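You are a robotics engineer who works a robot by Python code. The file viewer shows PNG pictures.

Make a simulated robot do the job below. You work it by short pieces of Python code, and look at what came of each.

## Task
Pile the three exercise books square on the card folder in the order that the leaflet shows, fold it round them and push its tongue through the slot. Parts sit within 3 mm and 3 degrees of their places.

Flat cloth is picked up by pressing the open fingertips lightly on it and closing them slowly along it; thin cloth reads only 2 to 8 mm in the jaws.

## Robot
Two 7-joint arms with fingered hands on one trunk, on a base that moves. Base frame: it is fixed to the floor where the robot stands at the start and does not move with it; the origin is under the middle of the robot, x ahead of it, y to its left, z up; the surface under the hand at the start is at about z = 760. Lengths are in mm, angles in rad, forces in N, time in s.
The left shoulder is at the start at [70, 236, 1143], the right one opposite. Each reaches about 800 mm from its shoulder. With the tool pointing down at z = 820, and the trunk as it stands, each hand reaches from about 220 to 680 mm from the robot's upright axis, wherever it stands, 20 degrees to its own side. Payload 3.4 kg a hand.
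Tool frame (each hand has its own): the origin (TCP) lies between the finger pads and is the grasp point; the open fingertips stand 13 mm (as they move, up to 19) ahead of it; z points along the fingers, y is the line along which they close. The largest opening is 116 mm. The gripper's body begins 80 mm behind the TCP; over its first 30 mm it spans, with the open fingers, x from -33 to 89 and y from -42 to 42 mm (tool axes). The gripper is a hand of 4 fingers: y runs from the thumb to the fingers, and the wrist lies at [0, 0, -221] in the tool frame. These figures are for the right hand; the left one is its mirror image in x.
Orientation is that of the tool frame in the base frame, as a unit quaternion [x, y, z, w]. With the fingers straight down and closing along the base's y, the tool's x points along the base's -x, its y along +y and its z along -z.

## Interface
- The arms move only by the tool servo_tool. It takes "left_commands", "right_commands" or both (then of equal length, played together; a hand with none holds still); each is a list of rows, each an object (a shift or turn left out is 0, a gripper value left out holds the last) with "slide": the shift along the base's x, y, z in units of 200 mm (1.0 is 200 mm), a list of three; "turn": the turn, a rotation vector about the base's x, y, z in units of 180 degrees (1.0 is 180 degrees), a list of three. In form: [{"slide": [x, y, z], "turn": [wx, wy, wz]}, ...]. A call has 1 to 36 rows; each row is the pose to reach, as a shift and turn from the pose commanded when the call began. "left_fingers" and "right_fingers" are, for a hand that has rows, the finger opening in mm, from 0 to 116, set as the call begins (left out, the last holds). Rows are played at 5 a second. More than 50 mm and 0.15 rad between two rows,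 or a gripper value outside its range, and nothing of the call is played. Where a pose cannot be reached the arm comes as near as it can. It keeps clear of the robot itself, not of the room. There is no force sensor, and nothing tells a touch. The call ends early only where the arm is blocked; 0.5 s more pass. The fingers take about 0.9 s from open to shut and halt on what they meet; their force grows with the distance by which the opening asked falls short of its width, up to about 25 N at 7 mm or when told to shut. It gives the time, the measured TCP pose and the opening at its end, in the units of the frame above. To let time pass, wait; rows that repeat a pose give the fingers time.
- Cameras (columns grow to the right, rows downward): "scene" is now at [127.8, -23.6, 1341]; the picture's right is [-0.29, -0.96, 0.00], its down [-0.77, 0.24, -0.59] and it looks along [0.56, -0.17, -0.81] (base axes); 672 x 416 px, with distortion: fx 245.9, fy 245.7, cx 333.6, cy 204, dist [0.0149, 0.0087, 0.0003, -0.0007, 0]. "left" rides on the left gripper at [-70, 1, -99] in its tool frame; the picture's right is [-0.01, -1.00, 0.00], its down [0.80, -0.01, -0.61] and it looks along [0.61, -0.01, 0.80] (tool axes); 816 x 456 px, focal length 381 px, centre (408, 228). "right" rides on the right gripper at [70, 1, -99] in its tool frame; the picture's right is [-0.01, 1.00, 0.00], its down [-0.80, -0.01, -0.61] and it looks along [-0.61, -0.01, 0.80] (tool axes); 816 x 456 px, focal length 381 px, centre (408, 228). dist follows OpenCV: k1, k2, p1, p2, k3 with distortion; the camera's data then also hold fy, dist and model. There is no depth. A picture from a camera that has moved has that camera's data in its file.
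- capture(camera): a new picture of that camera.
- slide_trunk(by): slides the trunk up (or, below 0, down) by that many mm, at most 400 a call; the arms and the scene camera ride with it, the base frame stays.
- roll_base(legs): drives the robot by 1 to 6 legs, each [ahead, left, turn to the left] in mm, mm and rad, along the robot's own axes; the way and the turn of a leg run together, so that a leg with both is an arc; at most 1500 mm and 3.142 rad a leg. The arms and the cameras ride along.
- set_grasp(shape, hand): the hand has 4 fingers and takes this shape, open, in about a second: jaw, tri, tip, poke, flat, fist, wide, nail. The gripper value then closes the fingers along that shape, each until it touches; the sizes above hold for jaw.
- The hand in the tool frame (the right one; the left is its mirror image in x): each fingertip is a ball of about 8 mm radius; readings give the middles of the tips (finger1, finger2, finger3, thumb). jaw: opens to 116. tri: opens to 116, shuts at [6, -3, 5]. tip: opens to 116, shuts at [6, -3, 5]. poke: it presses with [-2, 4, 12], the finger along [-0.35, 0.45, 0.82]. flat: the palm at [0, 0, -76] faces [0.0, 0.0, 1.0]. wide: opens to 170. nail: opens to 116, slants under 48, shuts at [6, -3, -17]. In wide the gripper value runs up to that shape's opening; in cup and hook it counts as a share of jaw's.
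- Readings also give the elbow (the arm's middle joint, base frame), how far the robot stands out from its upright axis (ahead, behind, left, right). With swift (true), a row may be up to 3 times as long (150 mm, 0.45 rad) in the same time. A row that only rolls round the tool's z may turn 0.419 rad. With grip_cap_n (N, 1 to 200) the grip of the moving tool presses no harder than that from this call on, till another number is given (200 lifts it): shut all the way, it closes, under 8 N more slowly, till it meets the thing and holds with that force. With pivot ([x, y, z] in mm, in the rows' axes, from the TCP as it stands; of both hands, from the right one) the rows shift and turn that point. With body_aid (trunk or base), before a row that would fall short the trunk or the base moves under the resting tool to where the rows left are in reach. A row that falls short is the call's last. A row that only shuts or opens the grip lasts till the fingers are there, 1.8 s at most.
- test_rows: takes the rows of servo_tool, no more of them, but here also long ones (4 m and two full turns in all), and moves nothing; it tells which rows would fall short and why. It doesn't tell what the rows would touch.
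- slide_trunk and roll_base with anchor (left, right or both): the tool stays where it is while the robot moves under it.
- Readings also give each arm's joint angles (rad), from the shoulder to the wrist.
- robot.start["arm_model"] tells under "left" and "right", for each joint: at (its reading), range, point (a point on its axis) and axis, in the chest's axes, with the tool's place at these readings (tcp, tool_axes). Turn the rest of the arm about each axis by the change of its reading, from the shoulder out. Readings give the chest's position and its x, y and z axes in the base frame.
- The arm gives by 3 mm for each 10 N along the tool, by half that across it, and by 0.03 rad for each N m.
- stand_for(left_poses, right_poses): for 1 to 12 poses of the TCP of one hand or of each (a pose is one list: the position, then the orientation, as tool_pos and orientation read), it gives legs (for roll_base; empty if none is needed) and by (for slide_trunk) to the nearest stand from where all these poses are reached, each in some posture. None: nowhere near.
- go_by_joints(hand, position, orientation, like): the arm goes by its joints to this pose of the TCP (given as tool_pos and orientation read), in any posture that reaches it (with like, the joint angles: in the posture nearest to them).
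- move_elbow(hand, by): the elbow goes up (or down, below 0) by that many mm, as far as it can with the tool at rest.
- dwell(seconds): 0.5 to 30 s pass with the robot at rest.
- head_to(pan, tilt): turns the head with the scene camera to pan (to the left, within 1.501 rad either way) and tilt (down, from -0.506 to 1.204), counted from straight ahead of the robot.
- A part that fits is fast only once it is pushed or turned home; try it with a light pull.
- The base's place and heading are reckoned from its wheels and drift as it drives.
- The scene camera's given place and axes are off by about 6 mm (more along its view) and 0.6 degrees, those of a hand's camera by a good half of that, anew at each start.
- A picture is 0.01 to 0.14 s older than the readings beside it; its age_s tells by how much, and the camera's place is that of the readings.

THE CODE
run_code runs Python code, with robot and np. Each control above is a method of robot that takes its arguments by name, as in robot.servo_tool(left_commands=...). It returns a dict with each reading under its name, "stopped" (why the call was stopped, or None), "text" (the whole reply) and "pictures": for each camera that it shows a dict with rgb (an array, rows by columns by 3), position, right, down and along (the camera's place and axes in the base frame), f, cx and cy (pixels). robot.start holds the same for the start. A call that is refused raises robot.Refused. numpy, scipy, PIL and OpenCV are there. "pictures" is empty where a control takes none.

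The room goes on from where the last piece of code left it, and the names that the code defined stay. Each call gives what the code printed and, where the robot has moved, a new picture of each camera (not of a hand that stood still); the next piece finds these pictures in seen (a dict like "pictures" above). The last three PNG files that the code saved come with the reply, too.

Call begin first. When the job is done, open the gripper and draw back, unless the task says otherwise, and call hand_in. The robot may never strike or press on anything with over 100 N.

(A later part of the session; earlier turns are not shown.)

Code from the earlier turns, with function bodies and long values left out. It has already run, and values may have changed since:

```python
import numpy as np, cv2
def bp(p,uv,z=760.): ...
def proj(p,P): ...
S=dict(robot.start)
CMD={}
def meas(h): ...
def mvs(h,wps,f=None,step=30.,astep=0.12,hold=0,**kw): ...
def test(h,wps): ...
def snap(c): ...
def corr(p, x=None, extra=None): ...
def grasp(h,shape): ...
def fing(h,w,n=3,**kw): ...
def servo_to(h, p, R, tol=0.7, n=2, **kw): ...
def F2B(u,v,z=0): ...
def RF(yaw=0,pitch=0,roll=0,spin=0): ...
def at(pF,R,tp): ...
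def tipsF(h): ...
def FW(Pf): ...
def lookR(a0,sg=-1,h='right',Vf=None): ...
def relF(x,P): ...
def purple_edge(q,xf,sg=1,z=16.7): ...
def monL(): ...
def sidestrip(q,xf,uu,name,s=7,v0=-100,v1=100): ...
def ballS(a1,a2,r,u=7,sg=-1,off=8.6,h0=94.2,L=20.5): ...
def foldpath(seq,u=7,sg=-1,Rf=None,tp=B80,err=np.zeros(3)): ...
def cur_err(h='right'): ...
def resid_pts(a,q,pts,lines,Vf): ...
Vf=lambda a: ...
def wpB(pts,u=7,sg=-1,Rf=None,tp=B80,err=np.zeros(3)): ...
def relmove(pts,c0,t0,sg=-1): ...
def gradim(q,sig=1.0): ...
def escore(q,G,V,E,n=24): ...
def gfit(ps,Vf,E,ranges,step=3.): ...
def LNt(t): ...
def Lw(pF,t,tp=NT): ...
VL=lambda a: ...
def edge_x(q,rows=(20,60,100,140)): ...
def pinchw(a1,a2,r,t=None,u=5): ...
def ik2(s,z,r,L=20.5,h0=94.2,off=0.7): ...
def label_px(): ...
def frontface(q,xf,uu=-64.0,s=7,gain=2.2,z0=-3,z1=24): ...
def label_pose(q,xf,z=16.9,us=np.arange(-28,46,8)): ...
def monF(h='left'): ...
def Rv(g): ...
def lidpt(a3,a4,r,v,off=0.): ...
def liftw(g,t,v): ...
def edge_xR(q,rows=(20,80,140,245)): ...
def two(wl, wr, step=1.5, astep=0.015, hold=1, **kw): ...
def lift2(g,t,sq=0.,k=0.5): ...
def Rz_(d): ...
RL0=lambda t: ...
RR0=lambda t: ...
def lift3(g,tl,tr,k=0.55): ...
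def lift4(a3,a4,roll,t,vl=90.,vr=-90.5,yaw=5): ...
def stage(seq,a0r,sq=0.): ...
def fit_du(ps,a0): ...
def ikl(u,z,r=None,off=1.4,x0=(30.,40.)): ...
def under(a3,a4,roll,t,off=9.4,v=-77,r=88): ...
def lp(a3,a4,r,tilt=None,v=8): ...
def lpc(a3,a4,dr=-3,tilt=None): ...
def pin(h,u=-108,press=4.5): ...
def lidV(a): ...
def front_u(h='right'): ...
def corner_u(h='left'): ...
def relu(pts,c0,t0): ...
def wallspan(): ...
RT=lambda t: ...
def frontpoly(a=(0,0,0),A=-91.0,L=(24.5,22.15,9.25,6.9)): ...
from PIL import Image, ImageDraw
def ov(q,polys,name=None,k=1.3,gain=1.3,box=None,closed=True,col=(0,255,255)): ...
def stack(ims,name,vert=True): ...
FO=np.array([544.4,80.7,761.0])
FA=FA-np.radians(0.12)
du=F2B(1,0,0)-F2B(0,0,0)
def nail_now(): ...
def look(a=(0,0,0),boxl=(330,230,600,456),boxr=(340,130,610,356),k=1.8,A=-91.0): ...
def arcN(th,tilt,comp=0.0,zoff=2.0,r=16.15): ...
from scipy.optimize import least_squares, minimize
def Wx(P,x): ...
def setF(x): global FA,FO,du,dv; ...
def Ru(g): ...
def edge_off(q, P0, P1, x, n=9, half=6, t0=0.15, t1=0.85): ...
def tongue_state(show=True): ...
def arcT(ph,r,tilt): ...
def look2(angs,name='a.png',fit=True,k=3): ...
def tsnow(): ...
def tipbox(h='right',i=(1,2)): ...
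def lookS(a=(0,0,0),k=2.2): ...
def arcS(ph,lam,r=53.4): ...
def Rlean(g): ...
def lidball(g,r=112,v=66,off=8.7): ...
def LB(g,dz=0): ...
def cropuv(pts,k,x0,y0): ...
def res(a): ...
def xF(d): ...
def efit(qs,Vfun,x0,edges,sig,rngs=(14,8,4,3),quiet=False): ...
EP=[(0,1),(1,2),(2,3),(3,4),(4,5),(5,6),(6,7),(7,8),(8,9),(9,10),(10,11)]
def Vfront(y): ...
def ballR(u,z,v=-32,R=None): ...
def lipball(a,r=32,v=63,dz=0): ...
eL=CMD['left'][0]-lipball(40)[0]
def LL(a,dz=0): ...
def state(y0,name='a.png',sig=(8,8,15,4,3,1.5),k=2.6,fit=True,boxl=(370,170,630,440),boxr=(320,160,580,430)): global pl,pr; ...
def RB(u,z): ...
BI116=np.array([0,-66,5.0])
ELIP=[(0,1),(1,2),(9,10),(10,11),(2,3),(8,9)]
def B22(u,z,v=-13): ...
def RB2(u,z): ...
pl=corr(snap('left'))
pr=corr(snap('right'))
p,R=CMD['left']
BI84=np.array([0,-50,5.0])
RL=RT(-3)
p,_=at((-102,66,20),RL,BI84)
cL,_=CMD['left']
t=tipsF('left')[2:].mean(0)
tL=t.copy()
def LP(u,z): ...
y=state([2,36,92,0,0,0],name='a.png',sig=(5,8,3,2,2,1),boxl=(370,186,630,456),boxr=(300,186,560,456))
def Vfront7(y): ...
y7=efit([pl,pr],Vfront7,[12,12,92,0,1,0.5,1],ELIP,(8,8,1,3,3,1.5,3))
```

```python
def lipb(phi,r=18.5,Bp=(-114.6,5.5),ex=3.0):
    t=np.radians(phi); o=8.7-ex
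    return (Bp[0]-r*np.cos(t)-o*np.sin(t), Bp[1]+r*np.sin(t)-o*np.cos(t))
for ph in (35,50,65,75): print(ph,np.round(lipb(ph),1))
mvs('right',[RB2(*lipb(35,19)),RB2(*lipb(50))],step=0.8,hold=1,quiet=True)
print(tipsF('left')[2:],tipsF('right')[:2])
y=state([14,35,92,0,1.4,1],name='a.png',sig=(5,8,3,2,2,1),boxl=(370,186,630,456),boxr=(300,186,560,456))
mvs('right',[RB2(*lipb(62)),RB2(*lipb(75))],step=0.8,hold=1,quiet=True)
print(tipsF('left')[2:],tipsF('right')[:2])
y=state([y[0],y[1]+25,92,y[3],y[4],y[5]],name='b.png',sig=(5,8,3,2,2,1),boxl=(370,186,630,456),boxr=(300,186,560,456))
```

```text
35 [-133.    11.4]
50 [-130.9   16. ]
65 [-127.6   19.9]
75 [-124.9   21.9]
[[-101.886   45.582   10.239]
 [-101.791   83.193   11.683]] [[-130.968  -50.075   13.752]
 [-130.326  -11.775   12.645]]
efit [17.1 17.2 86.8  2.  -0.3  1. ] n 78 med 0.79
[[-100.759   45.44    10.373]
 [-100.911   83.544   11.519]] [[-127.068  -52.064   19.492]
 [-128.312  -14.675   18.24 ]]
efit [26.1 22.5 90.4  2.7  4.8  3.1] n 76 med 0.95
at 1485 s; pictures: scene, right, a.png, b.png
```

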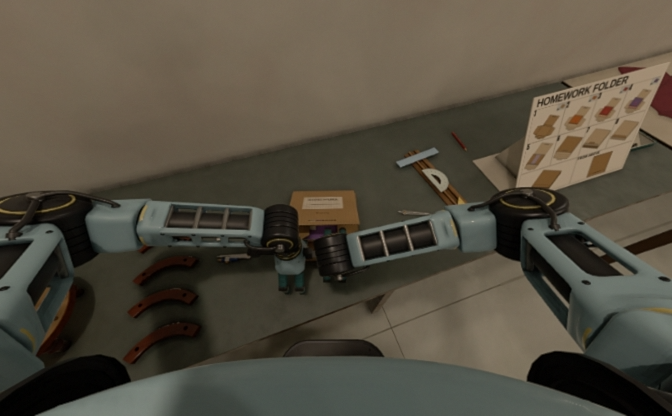

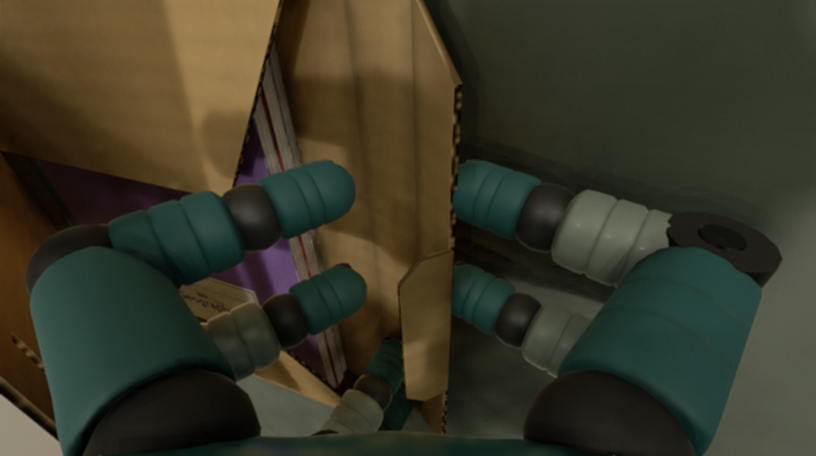

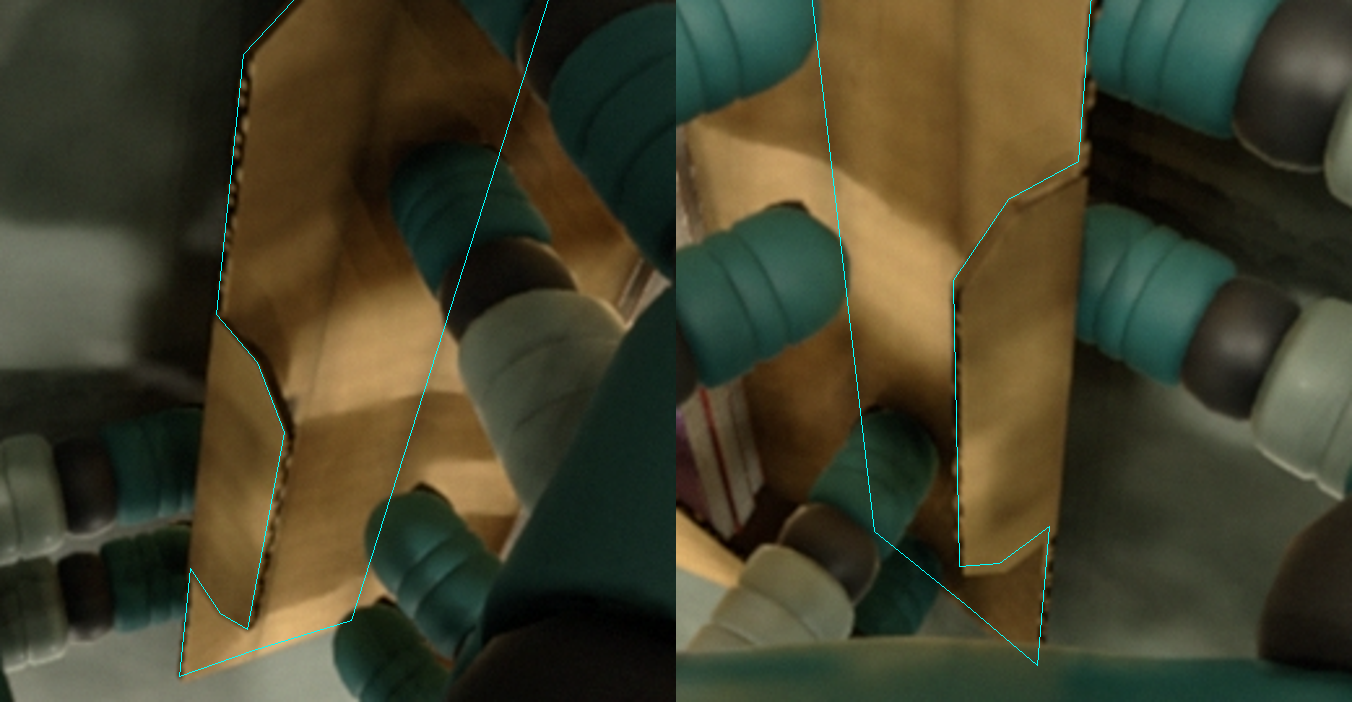

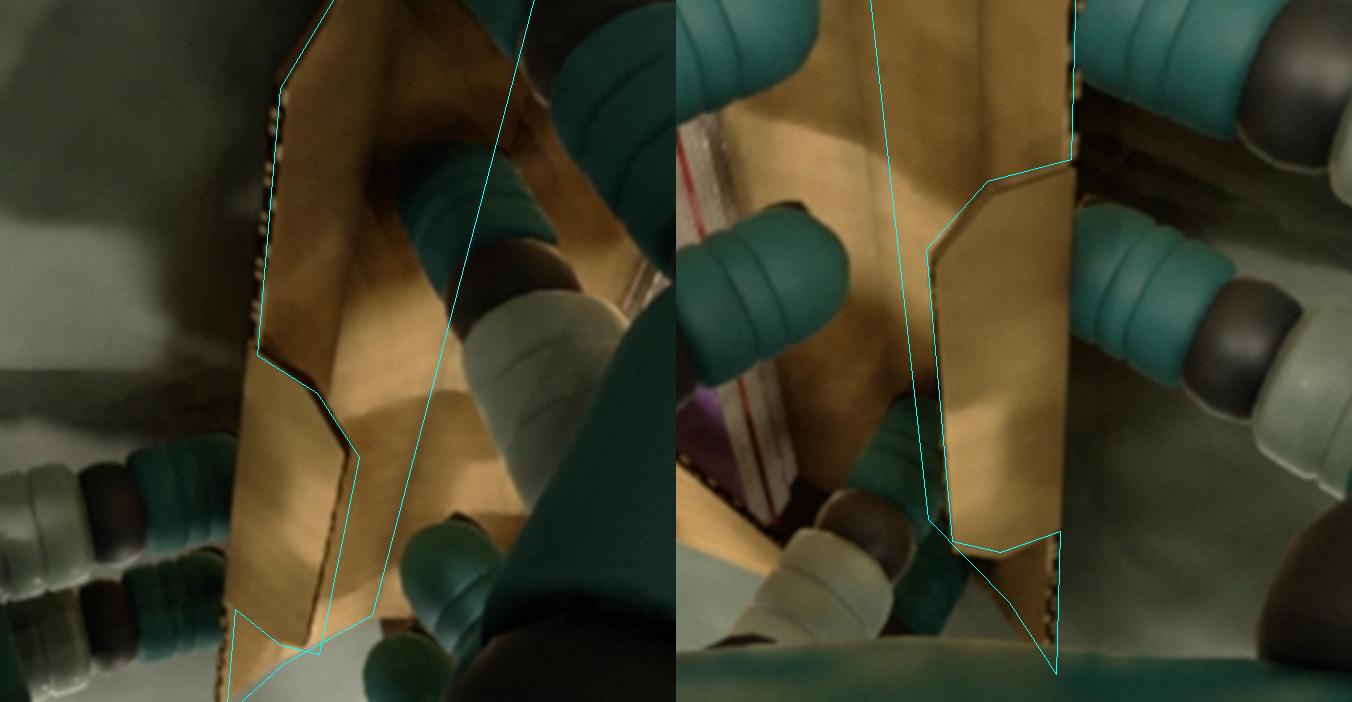

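```python
def Vall(y):
    V=frontpoly(y[:3])[0].copy()
    ex=np.array([[-88.6,94.2,0],[88.6,94.2,0],[-88.6,-94.2,0],[88.6,-94.2,0],[-64,-90,17],[-64,90,17]])
    V=np.vstack([V,ex])
    r=np.radians(y[6]); dvv=94.2-V[:,1]
    V[:,1],V[:,2]=94.2-dvv*np.cos(r)+V[:,2]*np.sin(r), V[:,2]*np.cos(r)+dvv*np.sin(r)
    return Wx(V,xF(y[3:6]))
def drawall(y,name='a.png',k=1.3):
    V=Vall(y); ims=[]
    for q in (pl,pr):
        im=ov(q,[V[:12]],k=k,gain=1.6)
        d=ImageDraw.Draw(im)
        for a,b,col in ((12,13,(255,255,0)),(14,15,(255,255,0)),(16,17,(255,0,255)),(1,10,(0,255,0))):
            uv=(proj(q,V[a]+(V[b]-V[a])*np.linspace(0,1,8)[:,None])+0.5)*k; d.line([tuple(x) for x in uv],fill=col)
        ims.append(im)
    stack(ims,name)
for y0 in ([20,30,92,2.7,3,2.5,0],[15,38,92,2,2,2,1]):
    y7=efit([pl,pr],Vall,y0,EP,(8,10,4,4,4,2,2),rngs=(10,6,4,3))
drawall(y7)
```

```text
efit [26.7 21.6 91.   2.6  4.9  3.2 -0.2] n 72 med 0.87
efit [25.8 22.6 91.3  2.9  4.8  3.2 -0.2] n 75 med 0.8
at 1485 s; pictures: a.png
```

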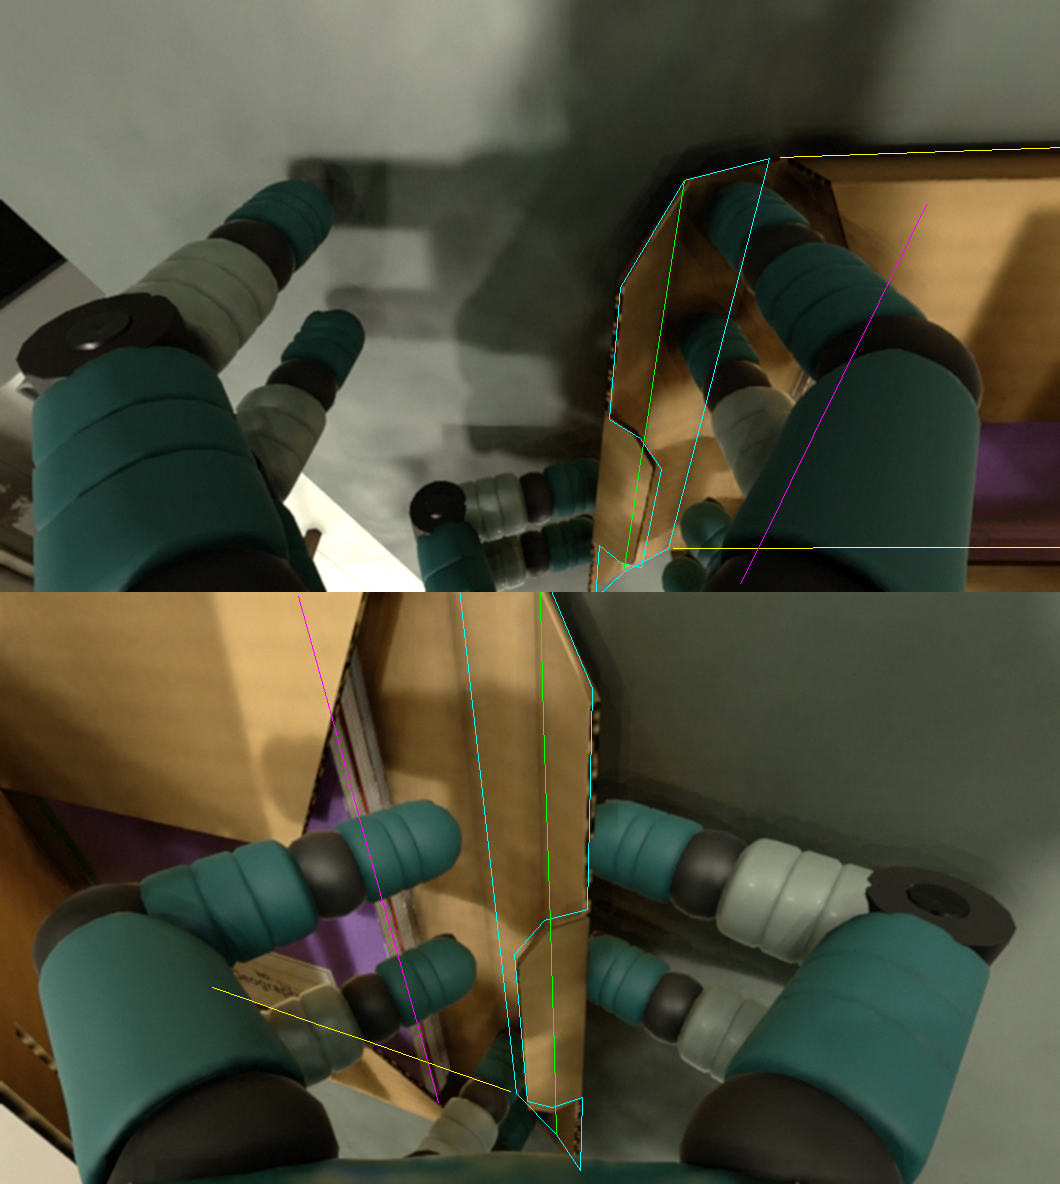

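```python
mvs('left',[LP(-107,0),LP(-108.5,-2.5)],step=0.7,hold=1,quiet=True)
print(tipsF('left'),tipsF('right')[:2],meas('left')[0]-CMD['left'][0])
pl=corr(snap('left')); pr=corr(snap('right'))
y7=efit([pl,pr],Vall,[15,42,92,2.7,4,3,0],EP,(8,10,4,4,4,2,2),rngs=(14,8,4,3))
drawall(y7)
```

```text
[[-204.071   83.099    9.843]
 [-203.364   45.204    9.943]
 [-100.769   46.438   10.451]
 [-102.366   83.127   10.361]] [[-127.419  -51.734   19.477]
 [-127.512  -14.638   18.665]] [ 3.362 -6.782  9.926]
efit [21.6 35.5 88.6  1.3  6.2  3.4  0.1] n 85 med 1.15
at 1488 s; pictures: scene, a.png
```

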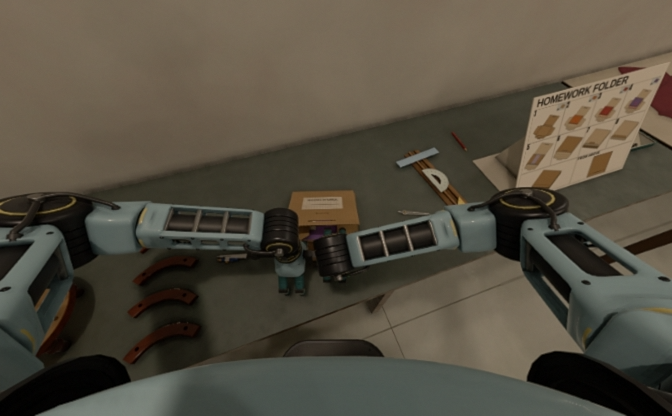

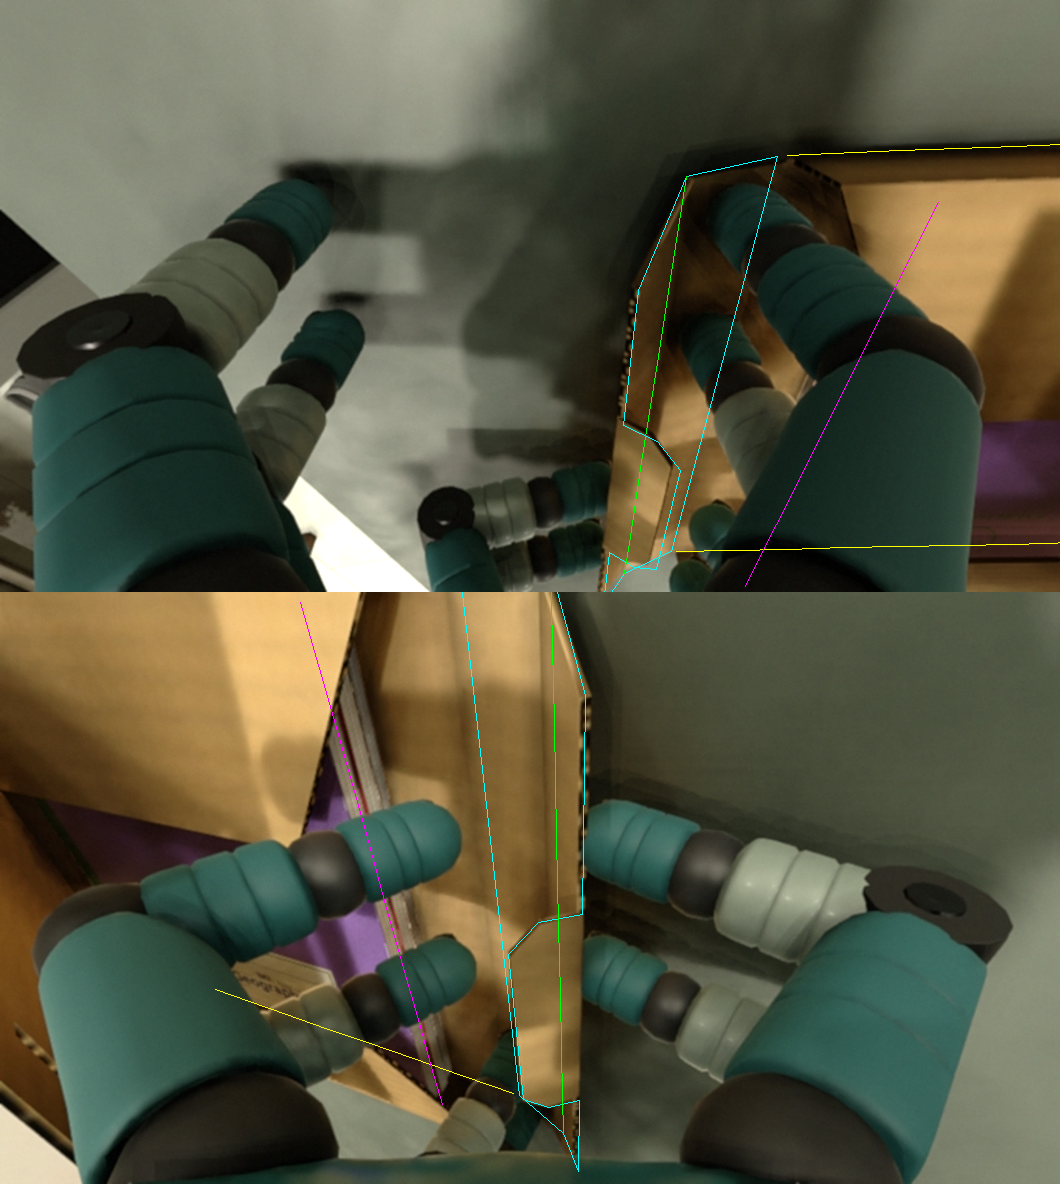

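```python
robot.dwell(seconds=20)
mvs('right',[RB2(-131,18),RB2(-139,13),RB2(-143,11)],step=1.2,hold=0,quiet=True)
mvs('left',[LP(-103,2),LP(-101,10),LP(-99,22),LP(-98,38)],step=2,hold=1,quiet=True)
print(tipsF('left')[2:],tipsF('right'))
pl=corr(snap('left')); pr=corr(snap('right'))
y7=efit([pl,pr],Vall,[20,22,92,2,5,3.3,0],EP,(8,10,4,4,4,2,0.2),rngs=(14,8,4,3))
drawall(y7)
```

```text
[[ -99.054   48.466   37.678]
 [-100.049   85.962   38.467]] [[-143.492  -51.046   11.376]
 [-143.491  -13.95    10.587]
 [-107.788  -13.754   24.184]
 [-106.898  -50.848   24.898]]
efit [ 9.1 37.1 91.4 -0.1  6.5  4.1 -0.2] n 96 med 0.83
at 1517 s; pictures: scene, right, left, a.png
```

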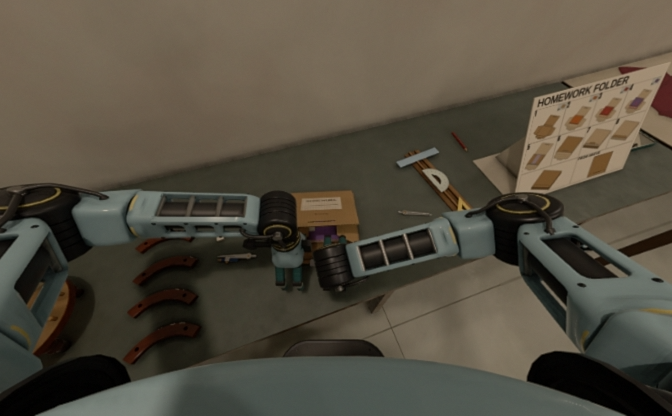

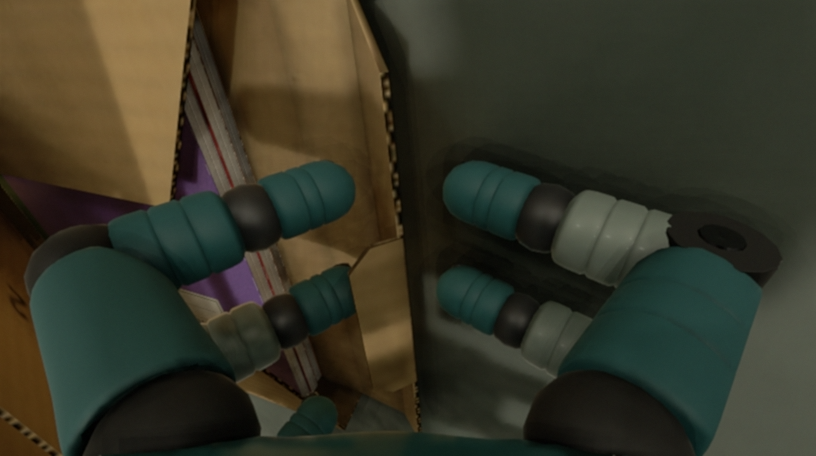

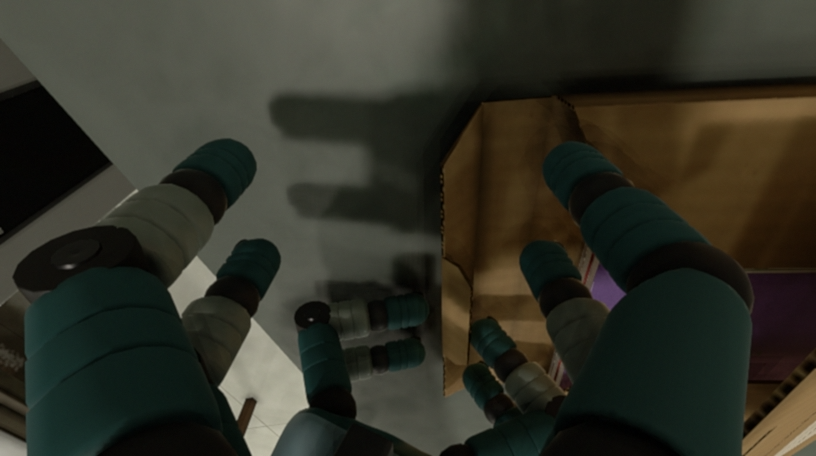

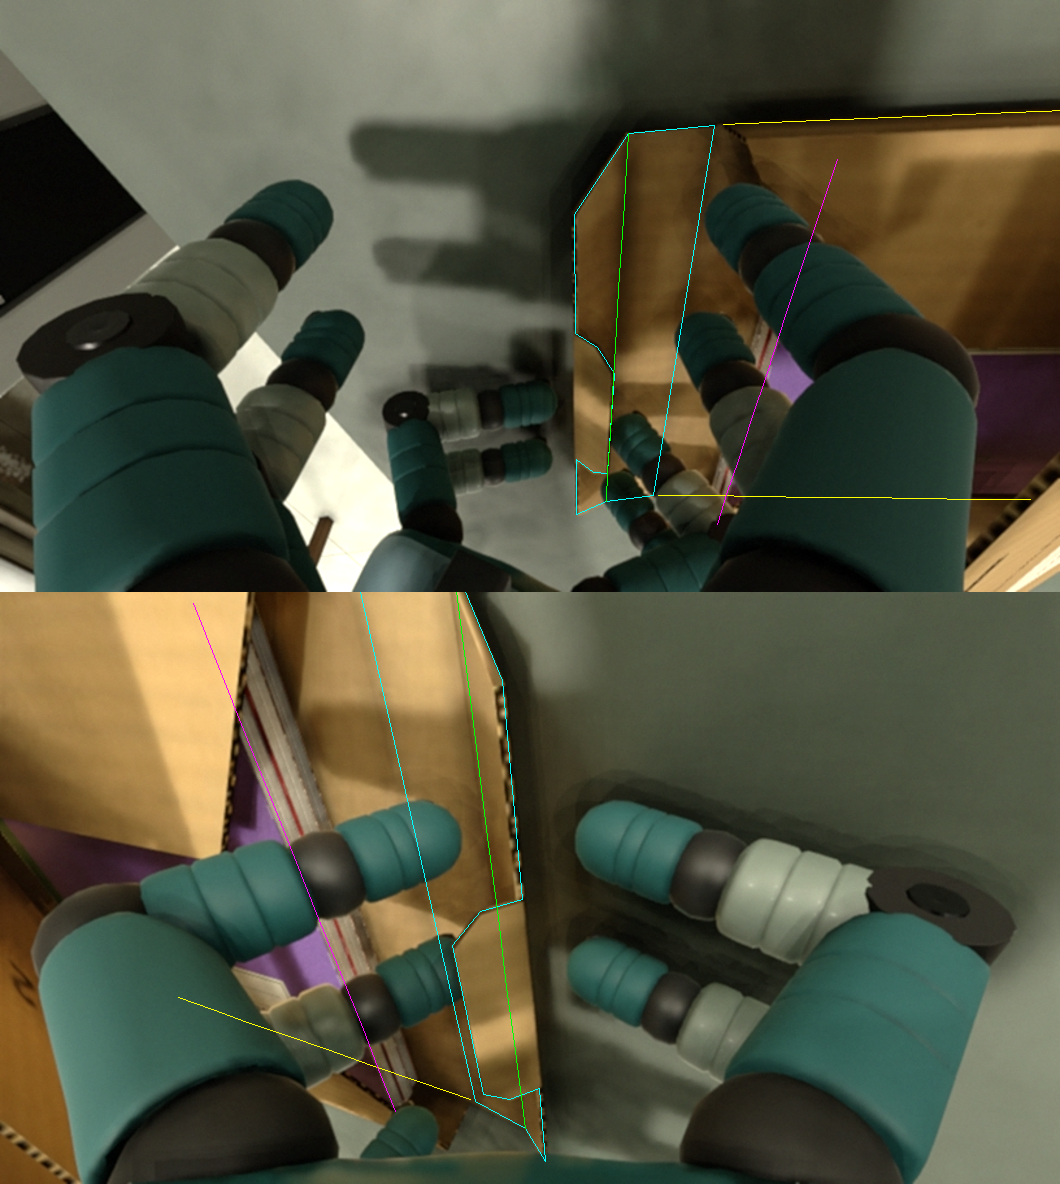

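```python
mvs('right',[RB2(-140.5,12),RB2(-140.5,22),RB2(-143,30),RB2(-165,42),RB2(-185,60)],step=3,hold=0,quiet=True)
p,R=CMD['left']
mvs('left',[(p+np.array([0,0,15])-du*10,R),(F2B(-150,160,65),RT(0))],step=12,hold=1,quiet=True)
setF(xF([-0.1,6.5,4.1]))
grasp('right','jaw')
fing('right',100)
wps=[(F2B(-170,-20,70),RF(45)),(F2B(-150,0,60),RF(0))]
print(test('right',wps))
mvs('right',wps,step=15,astep=0.12,hold=2)
pl=corr(snap('left')); pr=corr(snap('right'))
y7=efit([pl,pr],Vall,[9,37,92,0,0,0,0],EP,(8,10,4,4,4,2,0.2),rngs=(14,8,4,3))
drawall(y7); print(S['right_joint angles'],FO,np.degrees(FA))
```

```text
jaw 113.1 [[19.4, 62.9, 5.2], [-19.0, 63.0, 4.8], [-19.4, -63.0, 5.2], [20.0, -65.1, 4.7]] [408.4, 143.4, 811.3]
100 -> 99.8 [[18.9, 58.0, 4.3], [-19.1, 58.0, 5.5], [-18.3, -58.2, 4.6], [18.9, -57.4, 4.9]] [406.8, 143.6, 812.0]
every row is in reach
right fingertips at the last pose, as now bent (base frame): [[444.0, 219.0, 816.0], [477.0, 200.0, 815.0], [419.0, 99.0, 815.0], [386.0, 119.0, 815.0]]
right at [430.9 159.3 820.7] err [-2.9  0.  -0.3] rot err [ 0.2 -0.1 -0.1] w 99.8 t 1532.3
efit [ 5.6 32.4 76.   3.9  0.3  0.5  0.2] n 61 med 0.88
[0.82, 0.26, -1.381, 1.862, -2.276, 1.723, 3.002] [563.279  83.57  761.   ] -30.313618423830683
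at 1532 s; pictures: scene, right, left, a.png
```

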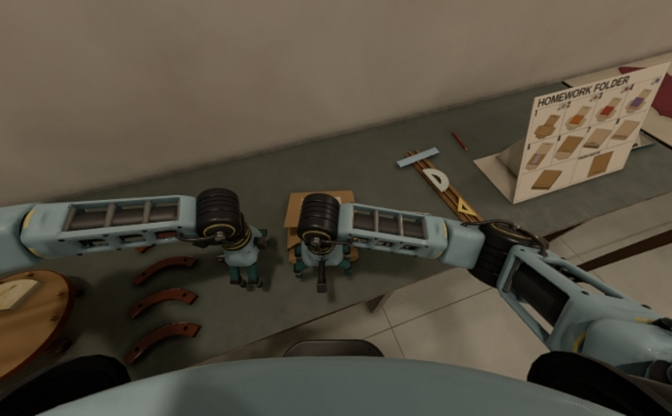

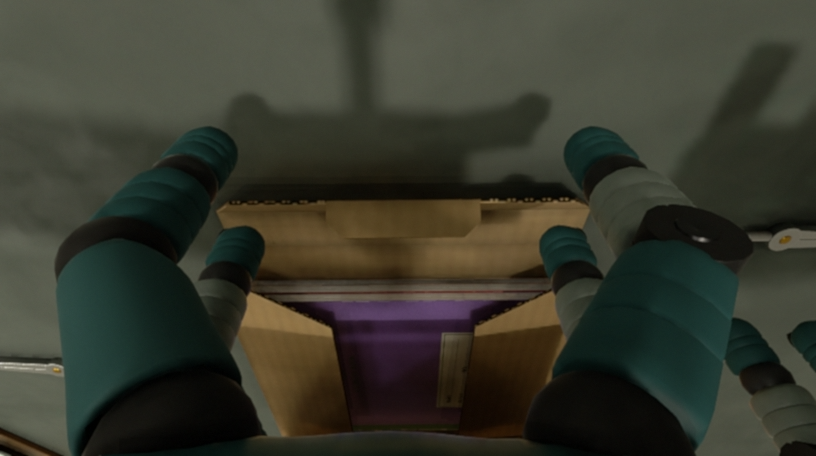

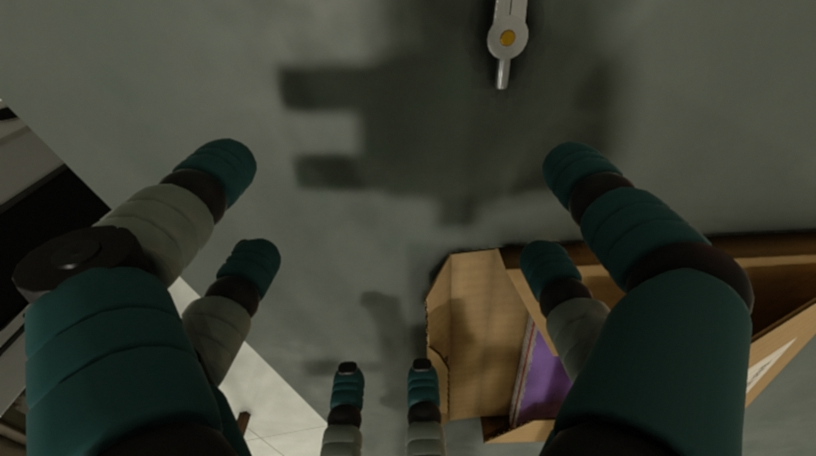

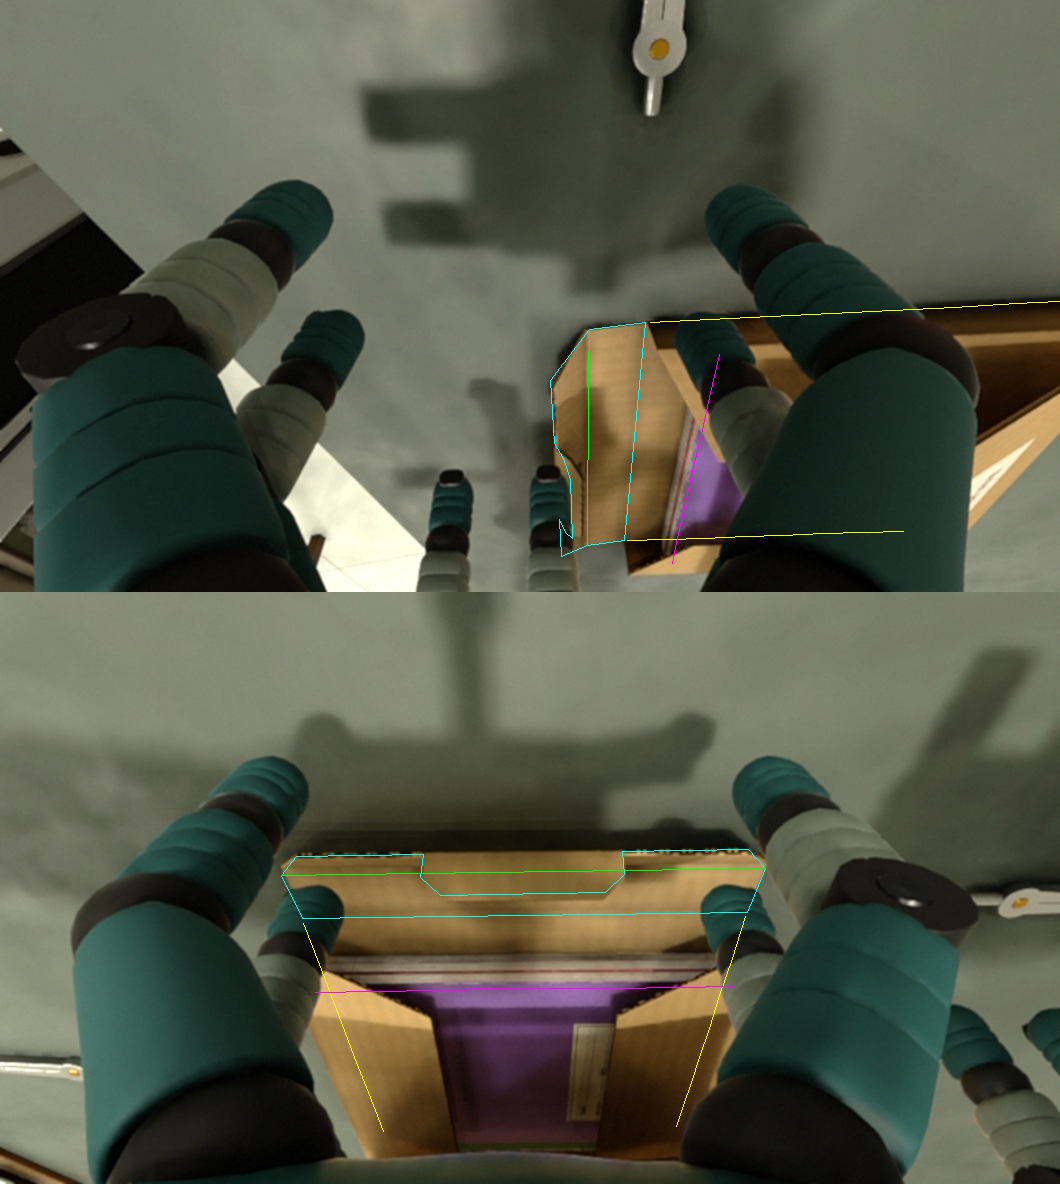

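```python
fing('right',30)
pr=corr(snap('right'))
mvs('left',[(F2B(-95,150,55),RT(0))],f=116,step=15,hold=2,quiet=True)
pl=corr(snap('left'))
fing('right',116)
pr2=corr(snap('right'))
ov(pr2,[],k=3,box=(195,170,615,420),gain=1.8,name='a.png')
ov(pl,[],k=4,box=(280,190,580,450),gain=1.8,name='b.png')
```

```text
30 -> 30.7 [[18.6, 22.9, 4.6], [-18.7, 23.1, 3.9], [-19.4, -22.5, 4.0], [18.8, -23.3, 4.7]] [430.9, 159.4, 820.6]
116 -> 115.9 [[18.8, 65.6, 5.1], [-18.7, 66.0, 5.2], [-18.7, -66.8, 4.4], [18.8, -66.3, 5.1]] [430.9, 159.4, 820.6]
at 1537 s; pictures: scene, right, left, a.png, b.png
```

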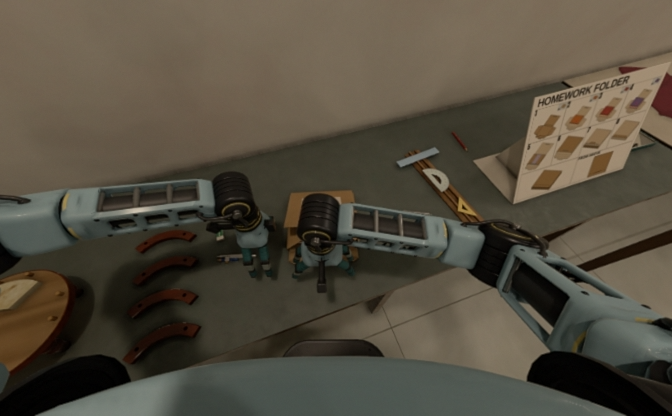

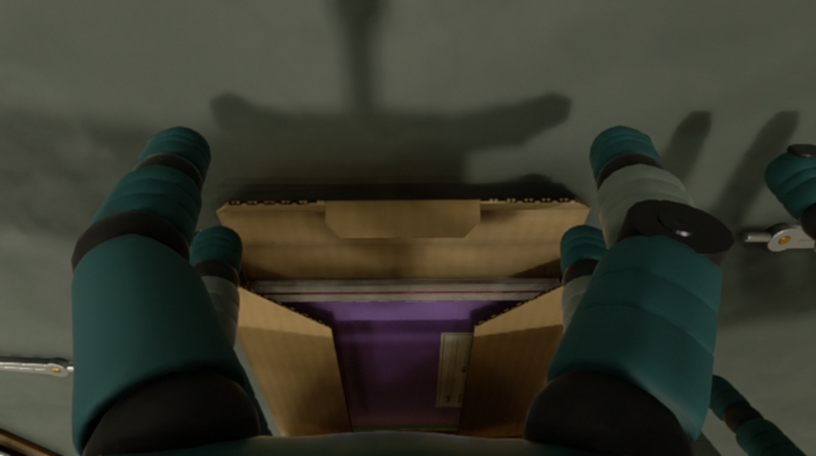

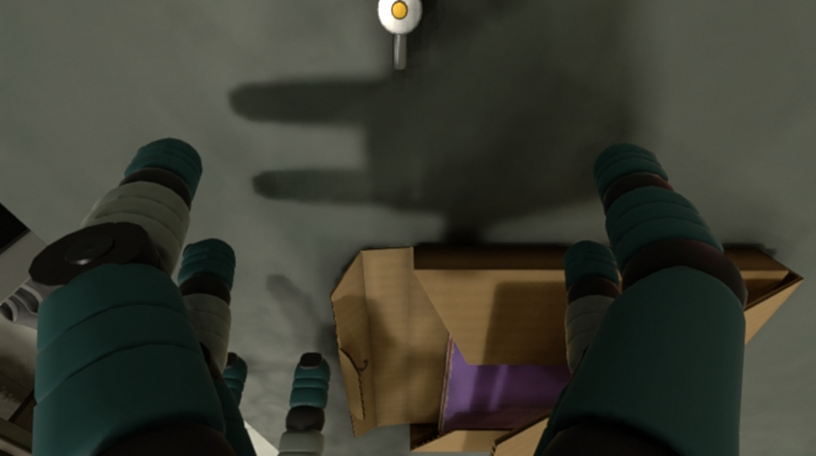

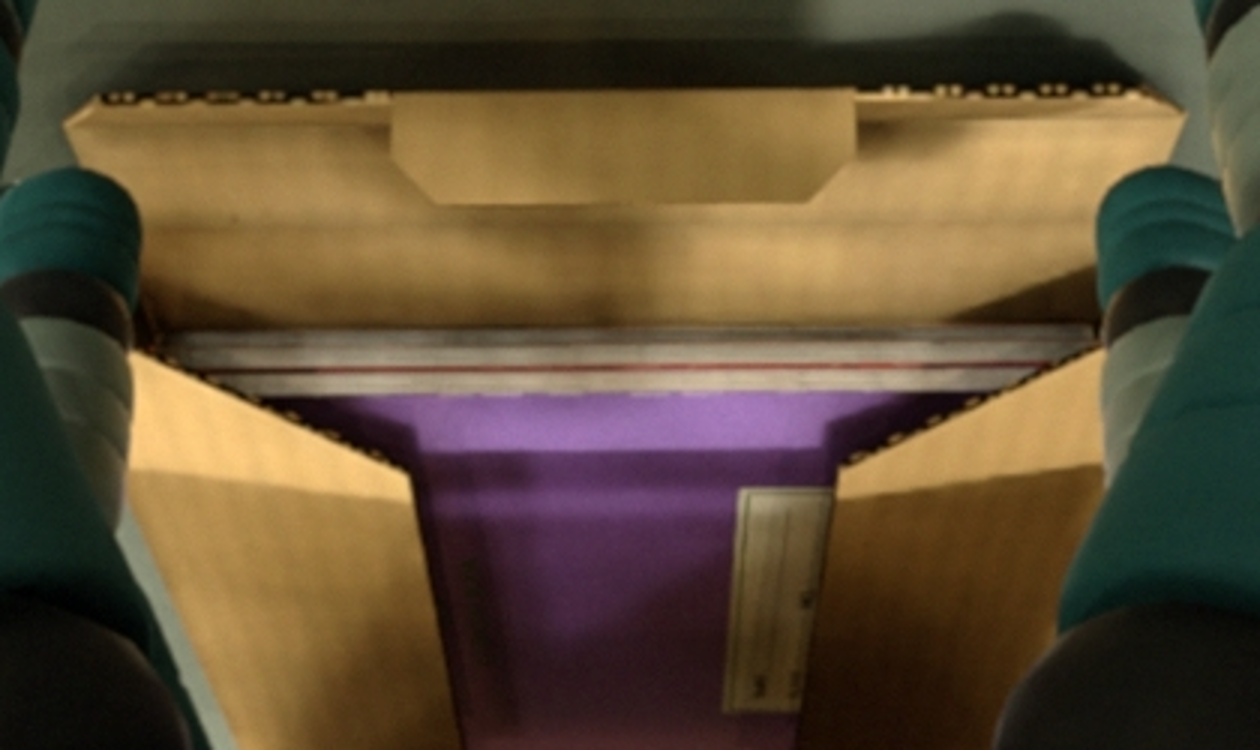

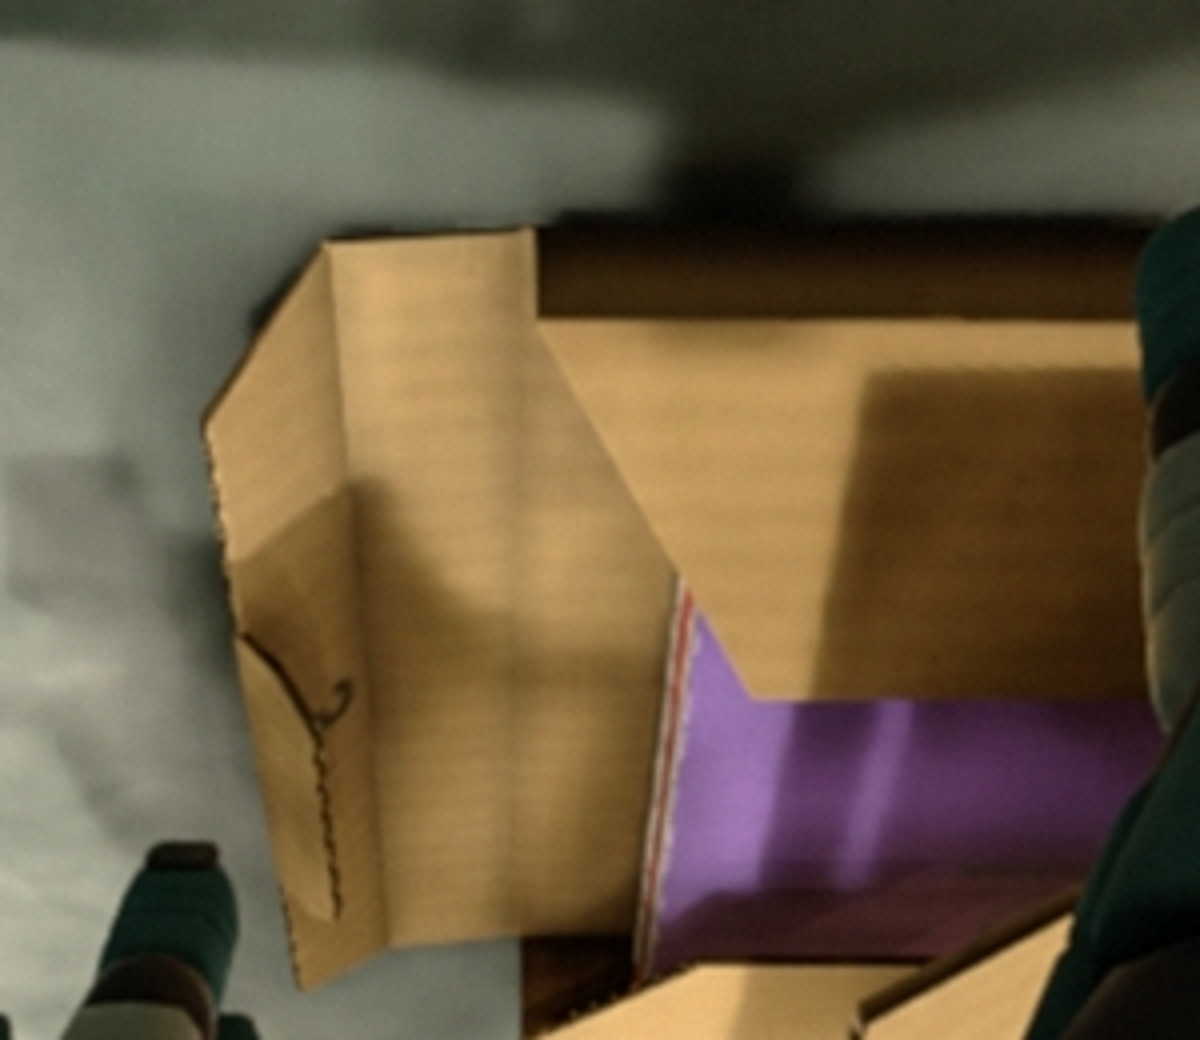

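```python
def fitpts(q,uv,idx,y0,extra=None,sig=(20,20,20,10,10,5)):
    y0=np.array(y0,float)
    def res(y):
        V=Vall(np.r_[y,0]); r=(proj(q,V[idx])-uv).ravel()
        return np.r_[r,(y-y0)/np.array(sig)]
    s=least_squares(res,y0); print('fit',s.x.round(1),'res',s.fun[:2*len(idx)].round(1)); return s.x
def rel(q,uv,z,y):
    x=xF(y[3:6]); P=bp(q,np.array(uv,float),761+z); c_,s_=np.cos(x[2]),np.sin(x[2]); d=P[:2]-np.array(x[:2])
    return np.round([c_*d[0]+s_*d[1],-s_*d[0]+c_*d[1]],1)
uvL=cropuv([(537,228),(522,935),(527,230),(513,935),(328,244),(389,944),(207,425),(302,990),(243,633),(320,728),(341,915)],4,280,190)
yL=fitpts(pl,uvL,[12,14,0,11,1,10,2,9,3,5,6],[8,35,90,2,0,0])
print('books bottom',[rel(pl,a,0,yL) for a in cropuv([(676,577),(633,935)],4,280,190)],'purple',[rel(pl,a,16.9,yL) for a in cropuv([(697,612),(652,960)],4,280,190)])
uvR=cropuv([(65,125),(1185,115),(100,103),(1145,94),(390,97),(855,94),(437,206),(810,204)],3,195,170)
yR=fitpts(pr2,uvR,[10,1,9,2,8,3,6,5],[yL[0],yL[1],yL[2],2,0,0],sig=(0.7,2,3,10,10,5))
print('A line',[rel(pr2,a,0,yR) for a in cropuv([(300,226),(950,221)],3,195,170)])
print('books bottom',[rel(pr2,a,0,yR) for a in cropuv([(178,334),(1088,326)],3,195,170)],'purple',[rel(pr2,a,16.9,yR) for a in cropuv([(300,396),(950,391)],3,195,170)])
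try:
    print('label',label_pose(pr2,np.r_[xF(yR[3:6]),761]))
except Exception as e: print('ERR',e)
```

```text
fit [ 6.5 40.2 91.   0.2 -0.2  0.2] res [ 0.5  0.8  0.1 -0.6 -1.6  0.2 -0.6 -0.6  0.9 -0.2  0.5  0.4  0.  -0.8
 -0.1  0.4 -0.3 -0.6  0.1 -0.1  0.6  0.8]
books bottom [array([-65.6,  22.6]), array([-65.8, -94.9])] purple [array([-65. ,  36.9]), array([-64.8, -69.1])]
fit [ 5.5 40.1 90.9  1.4  0.1  0.3] res [-0.8  0.8  0.3  0.8 -1.4 -0.5  1.4 -0.6  0.2  0.6  0.1  0.3  0.1  0.3
  0.1 -0.2]
A line [array([-91.6, -59.4]), array([-91.4,  58.9])]
books bottom [array([-64.4, -88.4]), array([-64.3,  90.3])] purple [array([-65. , -60.5]), array([-64.7,  59.4])]
label (-0.44, -0.1)
at 1537 s; pictures: none, as the robot has not moved
```

```python
setF(xF([0.8,0,0.25]))
RP=RT(-2)
wps=[(F2B(-160,0,62),RF(45)),(F2B(-166,0,55),RP)]
mvs('right',wps,step=15,astep=0.12,hold=1,quiet=True)
p,_=at((-100,0,22),RP,BI116)
mvs('right',[(p,RP)],step=8,hold=1,quiet=True); servo_to('right',p,RP,n=1)
print(tipsF('right'))
z=tipsF('right')[2:,2].mean(); p,R=CMD['right']
mvs('right',[(p+np.array([0,0,8.5-z-6]),R)],step=2.5,hold=1,quiet=True)
print(tipsF('right')[2:])
RBk=Rv(14)*RF(0)
BK=np.array([19,0,5.0]); print(RBk.apply(BK)@du)
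wl=[(F2B(-60,200,125),RF(80)),(F2B(90,190,130),RF(30)),(F2B(135,40,110),Rv(12)*RF(0)),at((122,0,50),RBk,BK),at((115,0,18),RBk,BK)]
print(test('left',wl))
```

```text
right at [419.9 166.5 791. ] err [-0.6  0.3  0.7] [-0.19  0.06 -0.19] w 115.9
[[-232.233  -18.645   27.213]
 [-232.513   18.856   26.999]
 [ -99.764   18.409   23.252]
 [-100.411  -19.091   22.697]]
[[-97.041  18.967   7.212]
 [-98.768 -18.727   7.171]]
-17.226009321245996
every row is in reach
left fingertips at the last pose, as now bent (base frame): [[727.0, 62.0, 788.0], [695.0, 80.0, 779.0], [630.0, -34.0, 780.0], [661.0, -52.0, 790.0]]
at 1545 s; pictures: scene, right
```

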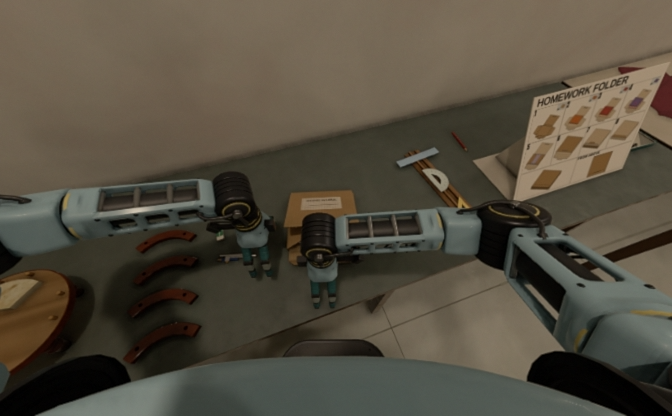

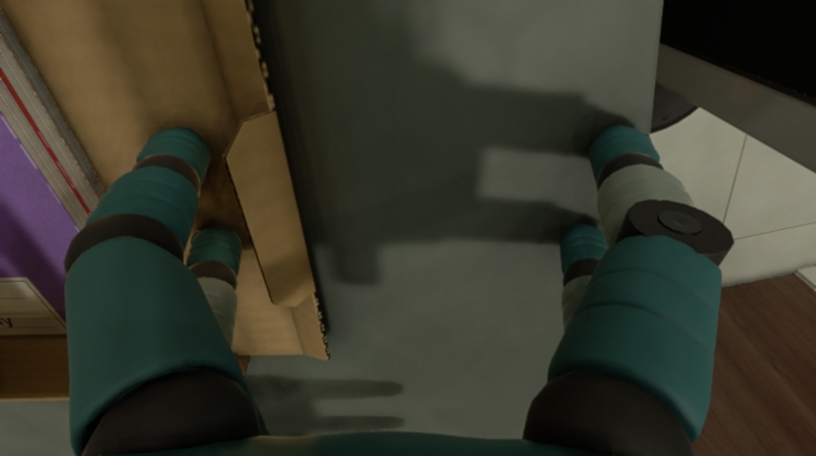

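```python
mvs('left',wl[:4],f=100,step=22,astep=0.13,hold=0,quiet=True)
mvs('left',wl[4:],step=6,hold=1,quiet=True); servo_to('left',*wl[4],n=2)
print(tipsF('left'))
pl=corr(snap('left'))
ov(pl,[FW(lidV([75,80]))],k=1.5,gain=1.6,name='a.png')
def backrows(q):
    I=q['rgb'].astype(float); ch=(I[...,0]-I[...,2])[:,340:460].mean(1); lum=I.sum(2)[:,340:460].mean(1)
    return ch,lum
ch,lum=backrows(pl)
print([(i,int(ch[i]),int(lum[i])) for i in range(270,380,3)])
print(proj(pl,FW(np.array([[91.7,0,-1.4],[91+22*np.cos(np.radians(75))+0.7,0,22*np.sin(np.radians(75))]]))))
```

```text
left at [678.1  17.  789.6] err [-0.3  0.1  1.2] [ 0.03 -0.04  0.29] w 99.9
[[151.256  57.308  28.077]
 [114.481  57.83   18.897]
 [114.435 -58.572  19.687]
 [150.887 -57.596  29.304]]
[(270, 5, 46), (273, 5, 37), (276, 4, 29), (279, 2, 18), (282, 1, 12), (285, 1, 11), (288, 1, 9), (291, 1, 9), (294, 5, 14), (297, 11, 26), (300, 17, 41), (303, 20, 51), (306, 23, 57), (309, 24, 57), (312, 36, 123), (315, 41, 144), (318, 42, 150), (321, 44, 155), (324, 44, 159), (327, 45, 161), (330, 45, 162), (333, 45, 162), (336, 45, 162), (339, 45, 161), (342, 45, 161), (345, 45, 161), (348, 45, 162), (351, 45, 164), (354, 45, 168), (357, 46, 172), (360, 47, 177), (363, 47, 182), (366, 48, 188), (369, 49, 194), (372, 50, 201), (375, 51, 208), (378, 52, 214)]
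[[400.751 284.669]
 [400.078 303.935]]
at 1554 s; pictures: scene, left, a.png
```

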